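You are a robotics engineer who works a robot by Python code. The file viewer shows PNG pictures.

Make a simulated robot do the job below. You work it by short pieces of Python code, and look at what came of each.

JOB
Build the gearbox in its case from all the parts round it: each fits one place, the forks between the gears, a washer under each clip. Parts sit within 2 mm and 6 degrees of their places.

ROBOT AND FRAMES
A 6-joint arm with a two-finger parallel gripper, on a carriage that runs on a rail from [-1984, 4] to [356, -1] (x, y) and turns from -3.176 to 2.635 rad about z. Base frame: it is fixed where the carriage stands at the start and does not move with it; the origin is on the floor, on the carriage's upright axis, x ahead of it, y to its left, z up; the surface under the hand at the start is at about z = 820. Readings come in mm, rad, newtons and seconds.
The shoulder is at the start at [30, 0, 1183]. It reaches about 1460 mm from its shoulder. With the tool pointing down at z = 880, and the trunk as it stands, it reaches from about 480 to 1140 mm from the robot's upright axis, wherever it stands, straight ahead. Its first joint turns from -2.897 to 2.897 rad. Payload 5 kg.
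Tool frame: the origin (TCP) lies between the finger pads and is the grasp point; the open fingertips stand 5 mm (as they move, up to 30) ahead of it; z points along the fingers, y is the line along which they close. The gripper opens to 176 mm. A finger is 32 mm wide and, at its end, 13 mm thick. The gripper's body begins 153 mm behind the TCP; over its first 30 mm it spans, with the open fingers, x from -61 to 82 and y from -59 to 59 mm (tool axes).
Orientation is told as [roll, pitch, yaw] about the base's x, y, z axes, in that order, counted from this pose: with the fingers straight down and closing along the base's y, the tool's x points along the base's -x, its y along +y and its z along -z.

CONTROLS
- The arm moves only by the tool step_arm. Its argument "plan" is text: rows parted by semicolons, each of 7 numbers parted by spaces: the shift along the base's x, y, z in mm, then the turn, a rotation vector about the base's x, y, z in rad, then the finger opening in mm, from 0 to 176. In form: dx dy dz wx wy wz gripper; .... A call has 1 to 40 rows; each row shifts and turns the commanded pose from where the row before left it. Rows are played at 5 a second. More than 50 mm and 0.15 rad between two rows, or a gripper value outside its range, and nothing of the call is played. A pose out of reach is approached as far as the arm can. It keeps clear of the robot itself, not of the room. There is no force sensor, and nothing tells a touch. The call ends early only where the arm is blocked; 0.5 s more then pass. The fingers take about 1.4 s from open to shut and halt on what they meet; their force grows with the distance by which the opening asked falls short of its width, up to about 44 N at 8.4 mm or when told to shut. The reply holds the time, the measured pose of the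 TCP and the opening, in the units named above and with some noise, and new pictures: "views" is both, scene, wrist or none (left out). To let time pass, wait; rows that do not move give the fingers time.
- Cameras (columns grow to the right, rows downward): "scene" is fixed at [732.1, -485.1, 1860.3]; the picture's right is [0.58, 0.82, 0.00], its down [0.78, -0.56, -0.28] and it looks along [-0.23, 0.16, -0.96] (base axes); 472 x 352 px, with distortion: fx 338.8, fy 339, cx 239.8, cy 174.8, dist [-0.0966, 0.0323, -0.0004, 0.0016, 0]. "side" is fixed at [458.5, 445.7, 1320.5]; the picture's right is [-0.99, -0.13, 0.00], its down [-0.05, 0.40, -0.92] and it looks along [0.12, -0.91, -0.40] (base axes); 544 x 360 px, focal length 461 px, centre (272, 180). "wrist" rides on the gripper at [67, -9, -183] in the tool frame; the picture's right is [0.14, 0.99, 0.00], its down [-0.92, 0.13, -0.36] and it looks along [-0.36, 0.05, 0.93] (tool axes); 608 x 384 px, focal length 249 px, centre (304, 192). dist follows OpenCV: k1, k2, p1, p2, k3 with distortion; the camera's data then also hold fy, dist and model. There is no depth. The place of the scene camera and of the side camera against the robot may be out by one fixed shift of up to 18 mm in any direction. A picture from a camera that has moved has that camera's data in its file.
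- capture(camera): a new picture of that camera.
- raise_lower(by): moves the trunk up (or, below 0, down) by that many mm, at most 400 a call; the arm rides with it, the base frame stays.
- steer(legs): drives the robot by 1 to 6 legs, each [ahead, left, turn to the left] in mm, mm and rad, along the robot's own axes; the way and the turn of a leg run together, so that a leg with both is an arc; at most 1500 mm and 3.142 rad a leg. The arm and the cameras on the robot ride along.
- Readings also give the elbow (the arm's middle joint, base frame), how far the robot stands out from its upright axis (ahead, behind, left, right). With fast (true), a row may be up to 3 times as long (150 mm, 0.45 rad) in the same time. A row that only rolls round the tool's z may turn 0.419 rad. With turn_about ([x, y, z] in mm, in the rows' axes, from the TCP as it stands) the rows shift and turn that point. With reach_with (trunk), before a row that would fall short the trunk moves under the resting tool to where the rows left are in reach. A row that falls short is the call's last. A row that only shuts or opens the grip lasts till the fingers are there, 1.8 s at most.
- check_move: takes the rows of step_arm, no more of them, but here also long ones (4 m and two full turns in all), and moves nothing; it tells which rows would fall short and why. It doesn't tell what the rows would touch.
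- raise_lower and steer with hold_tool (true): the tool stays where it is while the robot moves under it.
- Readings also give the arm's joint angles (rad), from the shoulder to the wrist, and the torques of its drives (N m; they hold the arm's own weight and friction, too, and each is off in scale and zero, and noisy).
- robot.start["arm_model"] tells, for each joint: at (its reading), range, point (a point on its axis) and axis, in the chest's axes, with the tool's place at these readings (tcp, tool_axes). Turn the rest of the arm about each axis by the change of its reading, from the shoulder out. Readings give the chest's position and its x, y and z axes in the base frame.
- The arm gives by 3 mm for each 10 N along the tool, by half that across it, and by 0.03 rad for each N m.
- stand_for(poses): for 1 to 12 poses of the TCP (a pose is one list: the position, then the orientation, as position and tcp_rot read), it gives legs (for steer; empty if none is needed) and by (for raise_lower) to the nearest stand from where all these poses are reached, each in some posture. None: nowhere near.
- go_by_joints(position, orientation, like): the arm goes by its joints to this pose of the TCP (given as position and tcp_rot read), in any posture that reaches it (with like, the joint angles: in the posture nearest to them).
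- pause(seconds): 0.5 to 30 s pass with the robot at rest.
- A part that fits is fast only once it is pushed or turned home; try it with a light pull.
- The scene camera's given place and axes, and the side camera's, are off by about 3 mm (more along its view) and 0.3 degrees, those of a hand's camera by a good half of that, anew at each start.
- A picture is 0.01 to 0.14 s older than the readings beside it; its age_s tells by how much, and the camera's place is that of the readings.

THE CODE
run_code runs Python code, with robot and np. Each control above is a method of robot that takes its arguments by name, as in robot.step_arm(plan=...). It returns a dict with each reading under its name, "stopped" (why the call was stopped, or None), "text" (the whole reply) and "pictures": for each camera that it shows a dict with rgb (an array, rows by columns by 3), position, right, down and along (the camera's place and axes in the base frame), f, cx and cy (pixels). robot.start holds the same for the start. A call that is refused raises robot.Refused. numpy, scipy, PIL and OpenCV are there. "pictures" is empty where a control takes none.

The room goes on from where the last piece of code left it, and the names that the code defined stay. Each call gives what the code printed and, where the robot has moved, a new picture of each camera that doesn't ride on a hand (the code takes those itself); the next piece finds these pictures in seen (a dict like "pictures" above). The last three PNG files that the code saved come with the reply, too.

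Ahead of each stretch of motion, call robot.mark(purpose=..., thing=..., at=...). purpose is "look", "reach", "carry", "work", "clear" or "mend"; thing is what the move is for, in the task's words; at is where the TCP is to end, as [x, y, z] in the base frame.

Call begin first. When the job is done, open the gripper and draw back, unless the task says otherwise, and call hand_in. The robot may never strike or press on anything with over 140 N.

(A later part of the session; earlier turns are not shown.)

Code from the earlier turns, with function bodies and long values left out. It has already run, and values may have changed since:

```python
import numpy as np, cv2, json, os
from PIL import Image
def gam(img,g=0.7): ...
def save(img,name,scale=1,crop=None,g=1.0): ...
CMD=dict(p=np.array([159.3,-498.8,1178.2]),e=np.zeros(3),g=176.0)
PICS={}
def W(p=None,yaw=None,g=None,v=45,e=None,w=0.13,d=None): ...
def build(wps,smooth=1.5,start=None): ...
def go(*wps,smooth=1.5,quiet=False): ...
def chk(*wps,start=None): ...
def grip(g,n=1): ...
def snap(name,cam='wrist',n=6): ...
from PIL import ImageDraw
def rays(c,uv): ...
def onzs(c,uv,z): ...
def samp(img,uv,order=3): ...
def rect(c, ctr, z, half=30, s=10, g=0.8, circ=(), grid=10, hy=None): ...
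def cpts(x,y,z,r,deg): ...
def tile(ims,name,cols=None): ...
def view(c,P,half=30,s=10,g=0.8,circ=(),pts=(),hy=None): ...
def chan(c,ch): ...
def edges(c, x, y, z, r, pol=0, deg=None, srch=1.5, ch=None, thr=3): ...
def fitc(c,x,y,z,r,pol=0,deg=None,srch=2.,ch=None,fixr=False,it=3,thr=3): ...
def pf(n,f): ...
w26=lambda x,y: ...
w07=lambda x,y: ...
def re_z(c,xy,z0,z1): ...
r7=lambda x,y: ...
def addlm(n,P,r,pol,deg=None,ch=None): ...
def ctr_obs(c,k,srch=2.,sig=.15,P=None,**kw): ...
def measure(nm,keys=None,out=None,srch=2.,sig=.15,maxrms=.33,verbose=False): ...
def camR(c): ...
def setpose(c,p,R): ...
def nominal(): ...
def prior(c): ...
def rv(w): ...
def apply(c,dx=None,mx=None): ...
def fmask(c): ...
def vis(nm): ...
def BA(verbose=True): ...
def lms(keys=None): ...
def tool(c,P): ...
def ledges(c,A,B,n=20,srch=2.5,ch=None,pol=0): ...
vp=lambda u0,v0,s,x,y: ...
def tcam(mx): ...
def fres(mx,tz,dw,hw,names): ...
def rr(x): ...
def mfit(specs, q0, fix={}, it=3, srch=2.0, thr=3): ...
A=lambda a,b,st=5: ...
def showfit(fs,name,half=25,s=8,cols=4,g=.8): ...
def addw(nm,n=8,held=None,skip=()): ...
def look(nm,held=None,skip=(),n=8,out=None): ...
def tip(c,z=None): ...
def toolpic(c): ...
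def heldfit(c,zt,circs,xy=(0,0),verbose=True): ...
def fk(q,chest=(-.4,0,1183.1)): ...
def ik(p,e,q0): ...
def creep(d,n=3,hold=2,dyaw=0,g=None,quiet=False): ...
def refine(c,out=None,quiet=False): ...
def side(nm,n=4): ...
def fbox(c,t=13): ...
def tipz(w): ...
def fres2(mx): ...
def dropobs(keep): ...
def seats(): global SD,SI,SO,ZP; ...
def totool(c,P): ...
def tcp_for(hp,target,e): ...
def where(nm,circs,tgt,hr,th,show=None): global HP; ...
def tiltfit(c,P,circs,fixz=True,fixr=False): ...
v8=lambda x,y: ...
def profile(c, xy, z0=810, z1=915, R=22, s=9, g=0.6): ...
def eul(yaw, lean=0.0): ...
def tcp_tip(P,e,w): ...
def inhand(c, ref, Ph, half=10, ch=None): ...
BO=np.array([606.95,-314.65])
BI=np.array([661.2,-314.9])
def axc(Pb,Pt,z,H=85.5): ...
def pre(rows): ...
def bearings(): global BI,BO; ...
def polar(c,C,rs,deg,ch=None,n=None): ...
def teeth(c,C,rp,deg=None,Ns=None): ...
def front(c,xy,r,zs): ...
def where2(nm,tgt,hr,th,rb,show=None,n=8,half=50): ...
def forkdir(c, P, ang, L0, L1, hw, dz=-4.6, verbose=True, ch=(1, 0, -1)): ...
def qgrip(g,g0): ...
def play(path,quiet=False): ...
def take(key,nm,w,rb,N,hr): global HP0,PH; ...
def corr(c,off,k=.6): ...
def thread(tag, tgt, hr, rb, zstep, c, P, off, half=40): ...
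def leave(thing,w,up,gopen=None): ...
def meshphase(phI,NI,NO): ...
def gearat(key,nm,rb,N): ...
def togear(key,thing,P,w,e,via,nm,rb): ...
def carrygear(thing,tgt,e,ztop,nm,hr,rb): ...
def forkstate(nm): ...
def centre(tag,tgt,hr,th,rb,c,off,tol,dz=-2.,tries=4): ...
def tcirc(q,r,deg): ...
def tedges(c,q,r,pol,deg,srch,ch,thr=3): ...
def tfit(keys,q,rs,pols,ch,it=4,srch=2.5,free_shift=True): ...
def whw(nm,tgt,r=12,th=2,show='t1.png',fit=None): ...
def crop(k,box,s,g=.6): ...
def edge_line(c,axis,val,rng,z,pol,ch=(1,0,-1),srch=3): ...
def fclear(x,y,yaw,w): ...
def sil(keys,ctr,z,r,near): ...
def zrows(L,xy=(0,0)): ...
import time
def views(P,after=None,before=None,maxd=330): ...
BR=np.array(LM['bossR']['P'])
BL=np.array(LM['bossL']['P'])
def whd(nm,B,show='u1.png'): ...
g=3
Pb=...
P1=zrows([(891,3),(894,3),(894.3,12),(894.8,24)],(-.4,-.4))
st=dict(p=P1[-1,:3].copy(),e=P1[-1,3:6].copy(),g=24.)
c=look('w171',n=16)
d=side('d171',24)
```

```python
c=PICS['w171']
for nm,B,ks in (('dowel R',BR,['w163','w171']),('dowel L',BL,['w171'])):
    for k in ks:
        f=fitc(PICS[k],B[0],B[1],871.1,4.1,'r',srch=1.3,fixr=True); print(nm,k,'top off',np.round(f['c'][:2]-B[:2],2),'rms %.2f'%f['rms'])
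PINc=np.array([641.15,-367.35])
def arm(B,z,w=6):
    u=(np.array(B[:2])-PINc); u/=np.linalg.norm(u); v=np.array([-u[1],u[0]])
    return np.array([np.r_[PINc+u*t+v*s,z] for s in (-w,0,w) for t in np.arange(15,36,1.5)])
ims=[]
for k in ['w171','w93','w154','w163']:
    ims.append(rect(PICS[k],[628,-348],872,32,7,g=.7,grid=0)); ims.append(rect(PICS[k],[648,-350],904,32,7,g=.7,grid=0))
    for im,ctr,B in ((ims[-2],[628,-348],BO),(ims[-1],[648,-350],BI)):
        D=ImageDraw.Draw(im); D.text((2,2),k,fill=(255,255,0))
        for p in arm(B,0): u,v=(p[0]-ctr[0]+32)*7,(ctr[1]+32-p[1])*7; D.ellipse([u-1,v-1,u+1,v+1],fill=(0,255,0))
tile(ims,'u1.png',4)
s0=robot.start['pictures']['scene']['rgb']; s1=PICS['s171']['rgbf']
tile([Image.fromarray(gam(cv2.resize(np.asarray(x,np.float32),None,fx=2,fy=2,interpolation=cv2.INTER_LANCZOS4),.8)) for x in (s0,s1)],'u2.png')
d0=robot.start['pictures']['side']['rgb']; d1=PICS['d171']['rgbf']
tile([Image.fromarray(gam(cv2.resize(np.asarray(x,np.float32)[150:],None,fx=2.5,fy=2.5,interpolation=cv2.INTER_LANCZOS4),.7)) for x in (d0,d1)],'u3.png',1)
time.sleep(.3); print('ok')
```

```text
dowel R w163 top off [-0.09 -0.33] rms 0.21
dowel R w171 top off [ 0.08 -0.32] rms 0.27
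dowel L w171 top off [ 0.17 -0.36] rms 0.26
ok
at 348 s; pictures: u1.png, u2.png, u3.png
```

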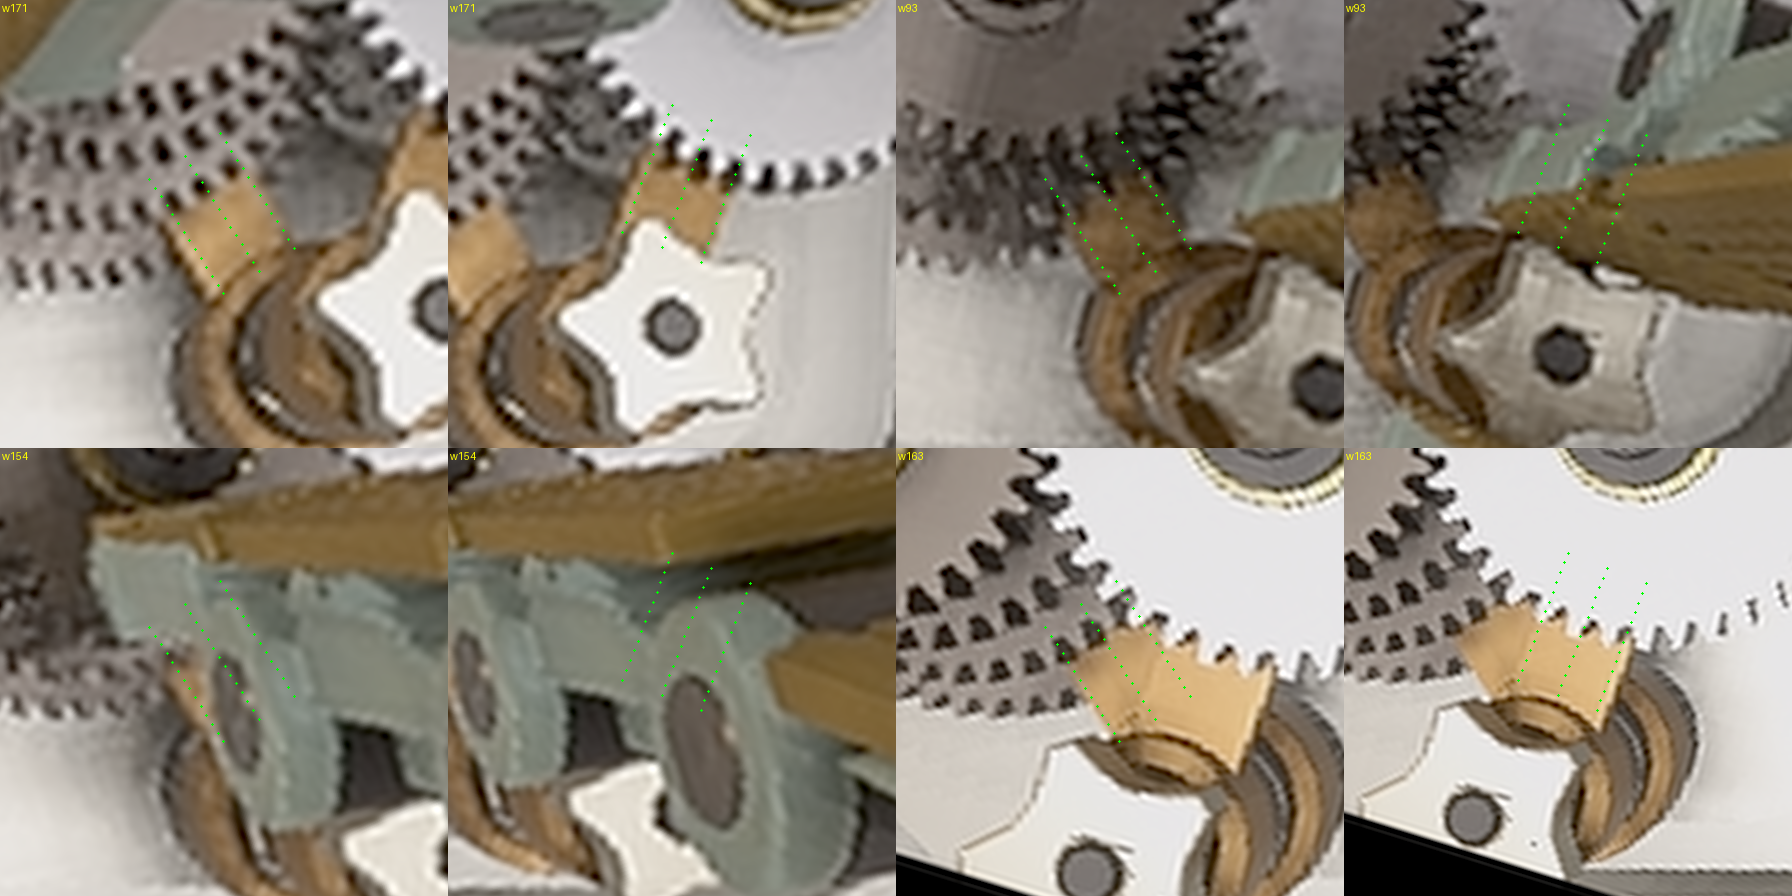

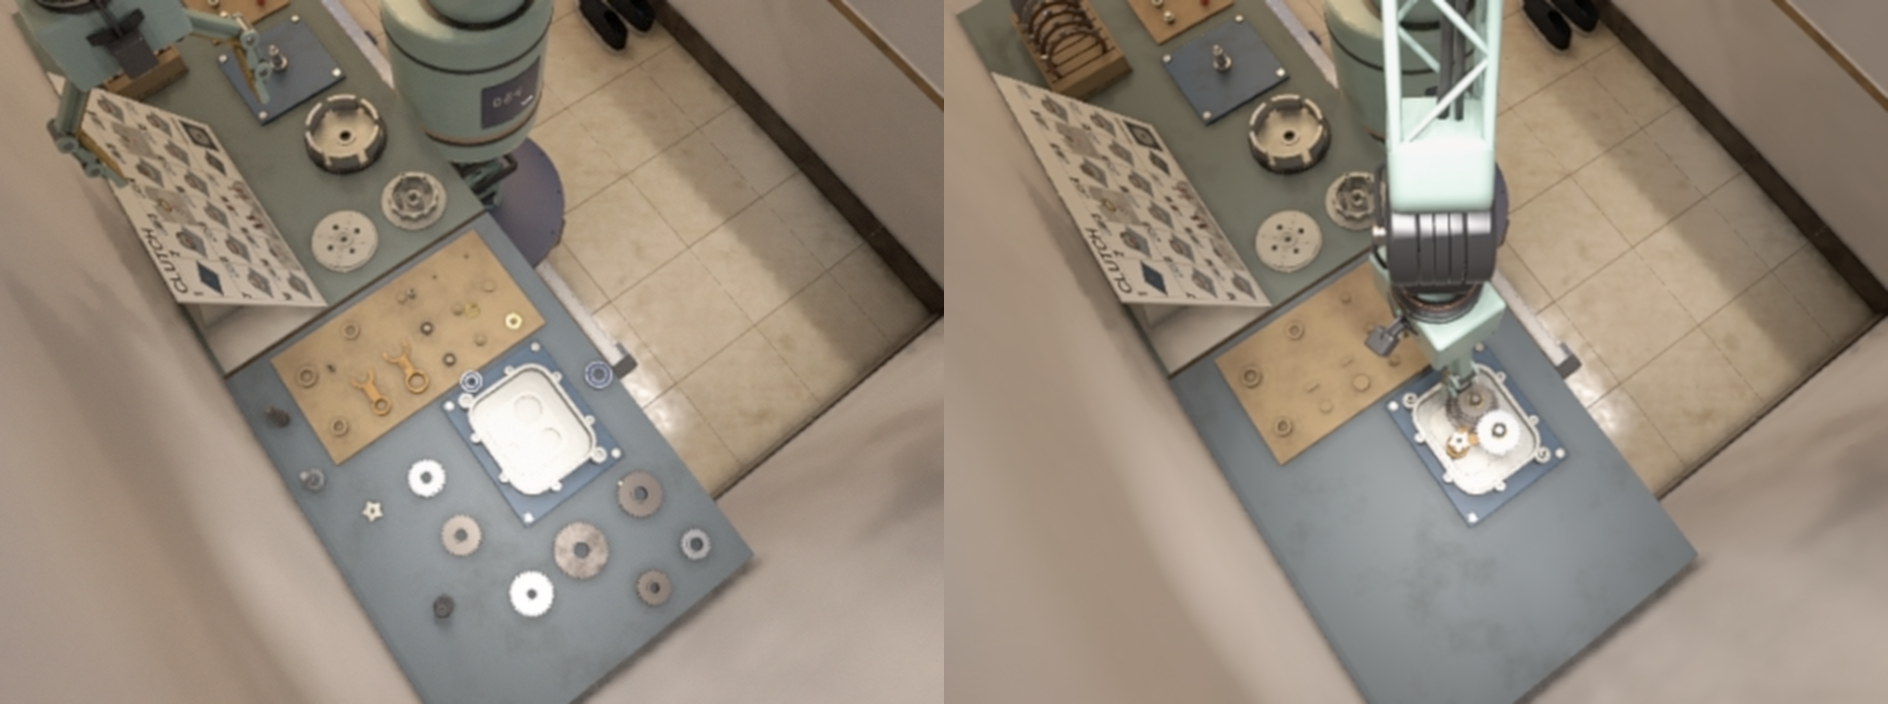

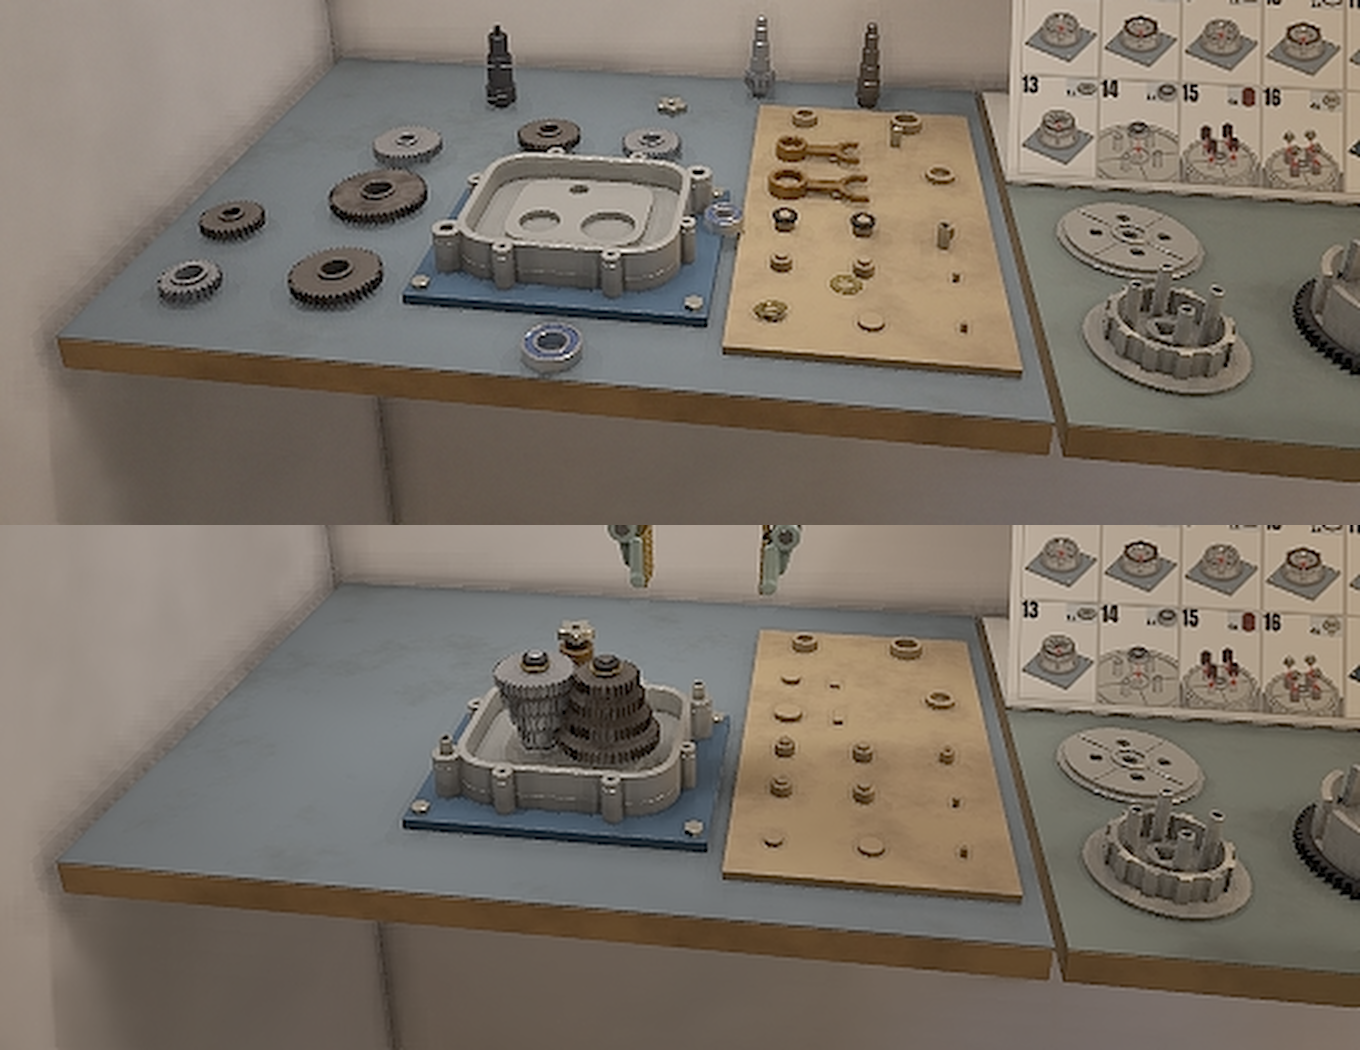

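```python
wps=[W(p=[495,-325,1075],v=30)]
t=chk(*wps); print(t); assert 'every row is in reach' in t
robot.mark(purpose='clear',thing='gearbox',at=[495.0,-325.0,1075.0])
go(*wps)
c=look('w172',n=12); d=side('d172',12)
tile([view(c,[640,-325,890],80,5.5,g=.7,hy=70),view(d,[635,-325,875],68,6.4,g=.6,hy=60)],'u1.png'); time.sleep(.3); print('ok')
```

```text
every row is in reach
t=350.0 pos [ 496.4 -326.8 1075.3] err [ 1.4 -1.8  0.3] rot [-0.001, 0.001, 1.569] rerr(mrad) [-1. -1. -2.] w 80.5 tau [-0.89, -41.37, 2.01, -14.33, 0.34, -0.42, -0.05] 
w172 pt [ 495.36 -325.94 1075.43] err [ 0.36 -0.94  0.43] rerr [-1. -1. -2.] dx [-0.6  1.4  0.8  1.4 -0.7 -0.6] n 9 rms 0.07
ok
at 350 s; pictures: scene, side, u1.png
```

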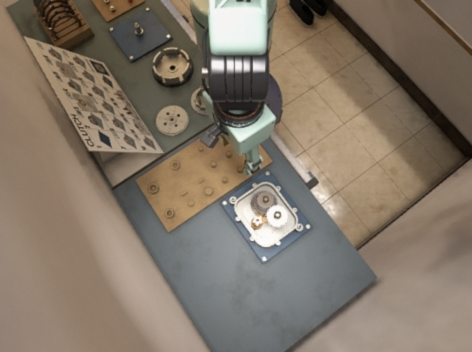

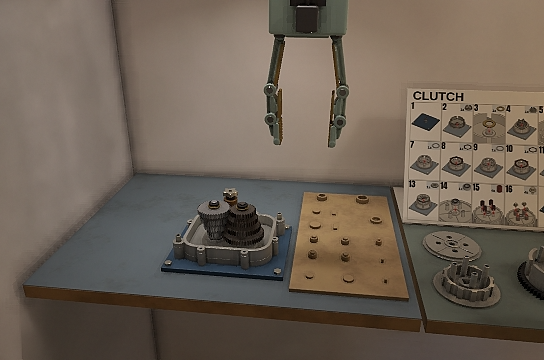

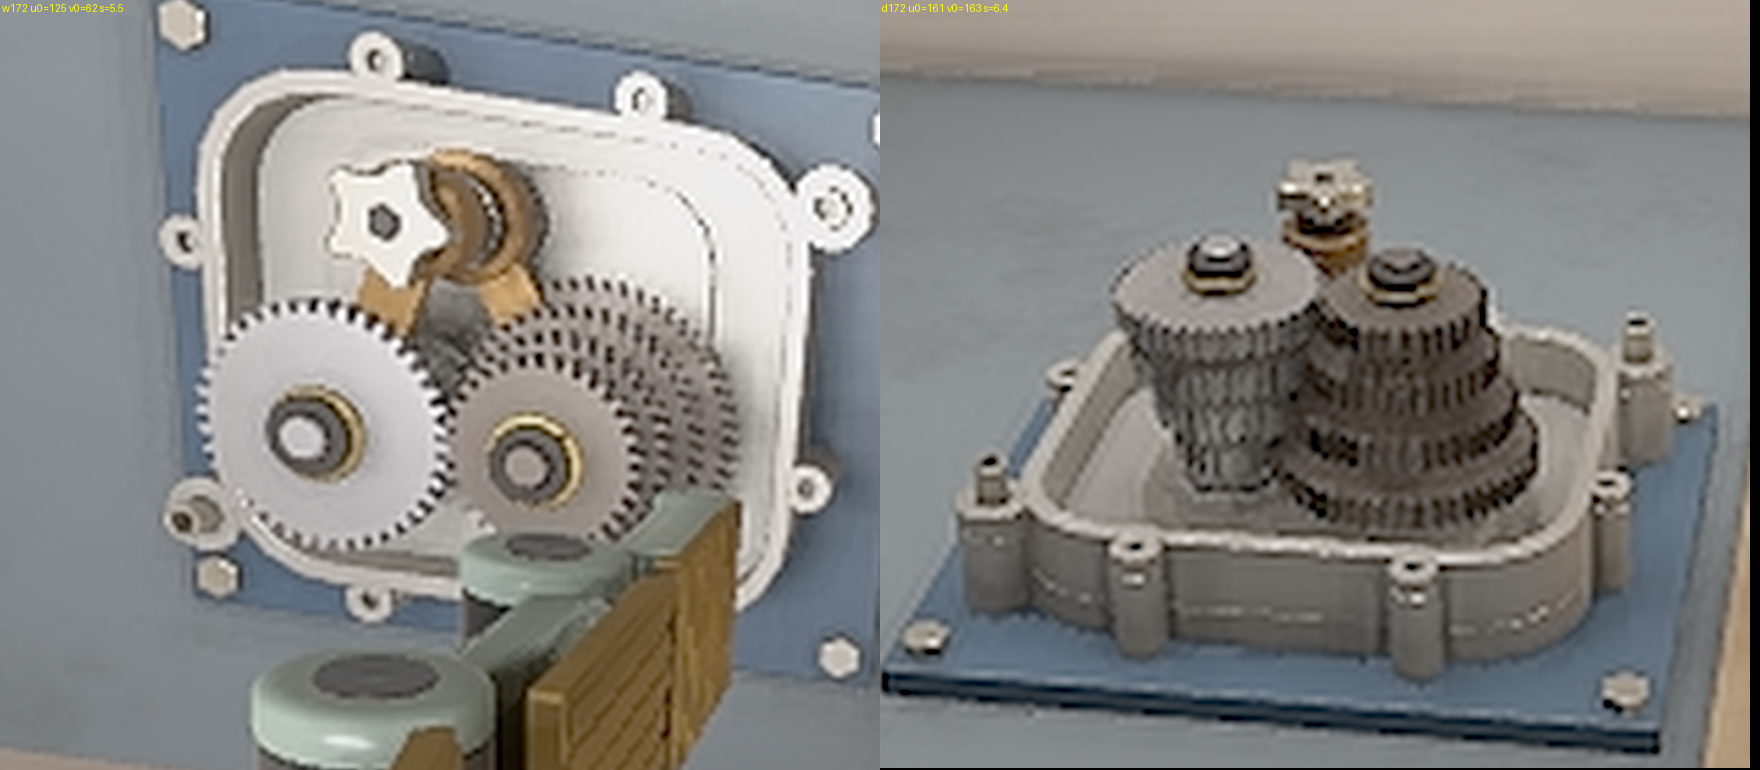

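Request:
hand_in()

```text
Handed in.
```

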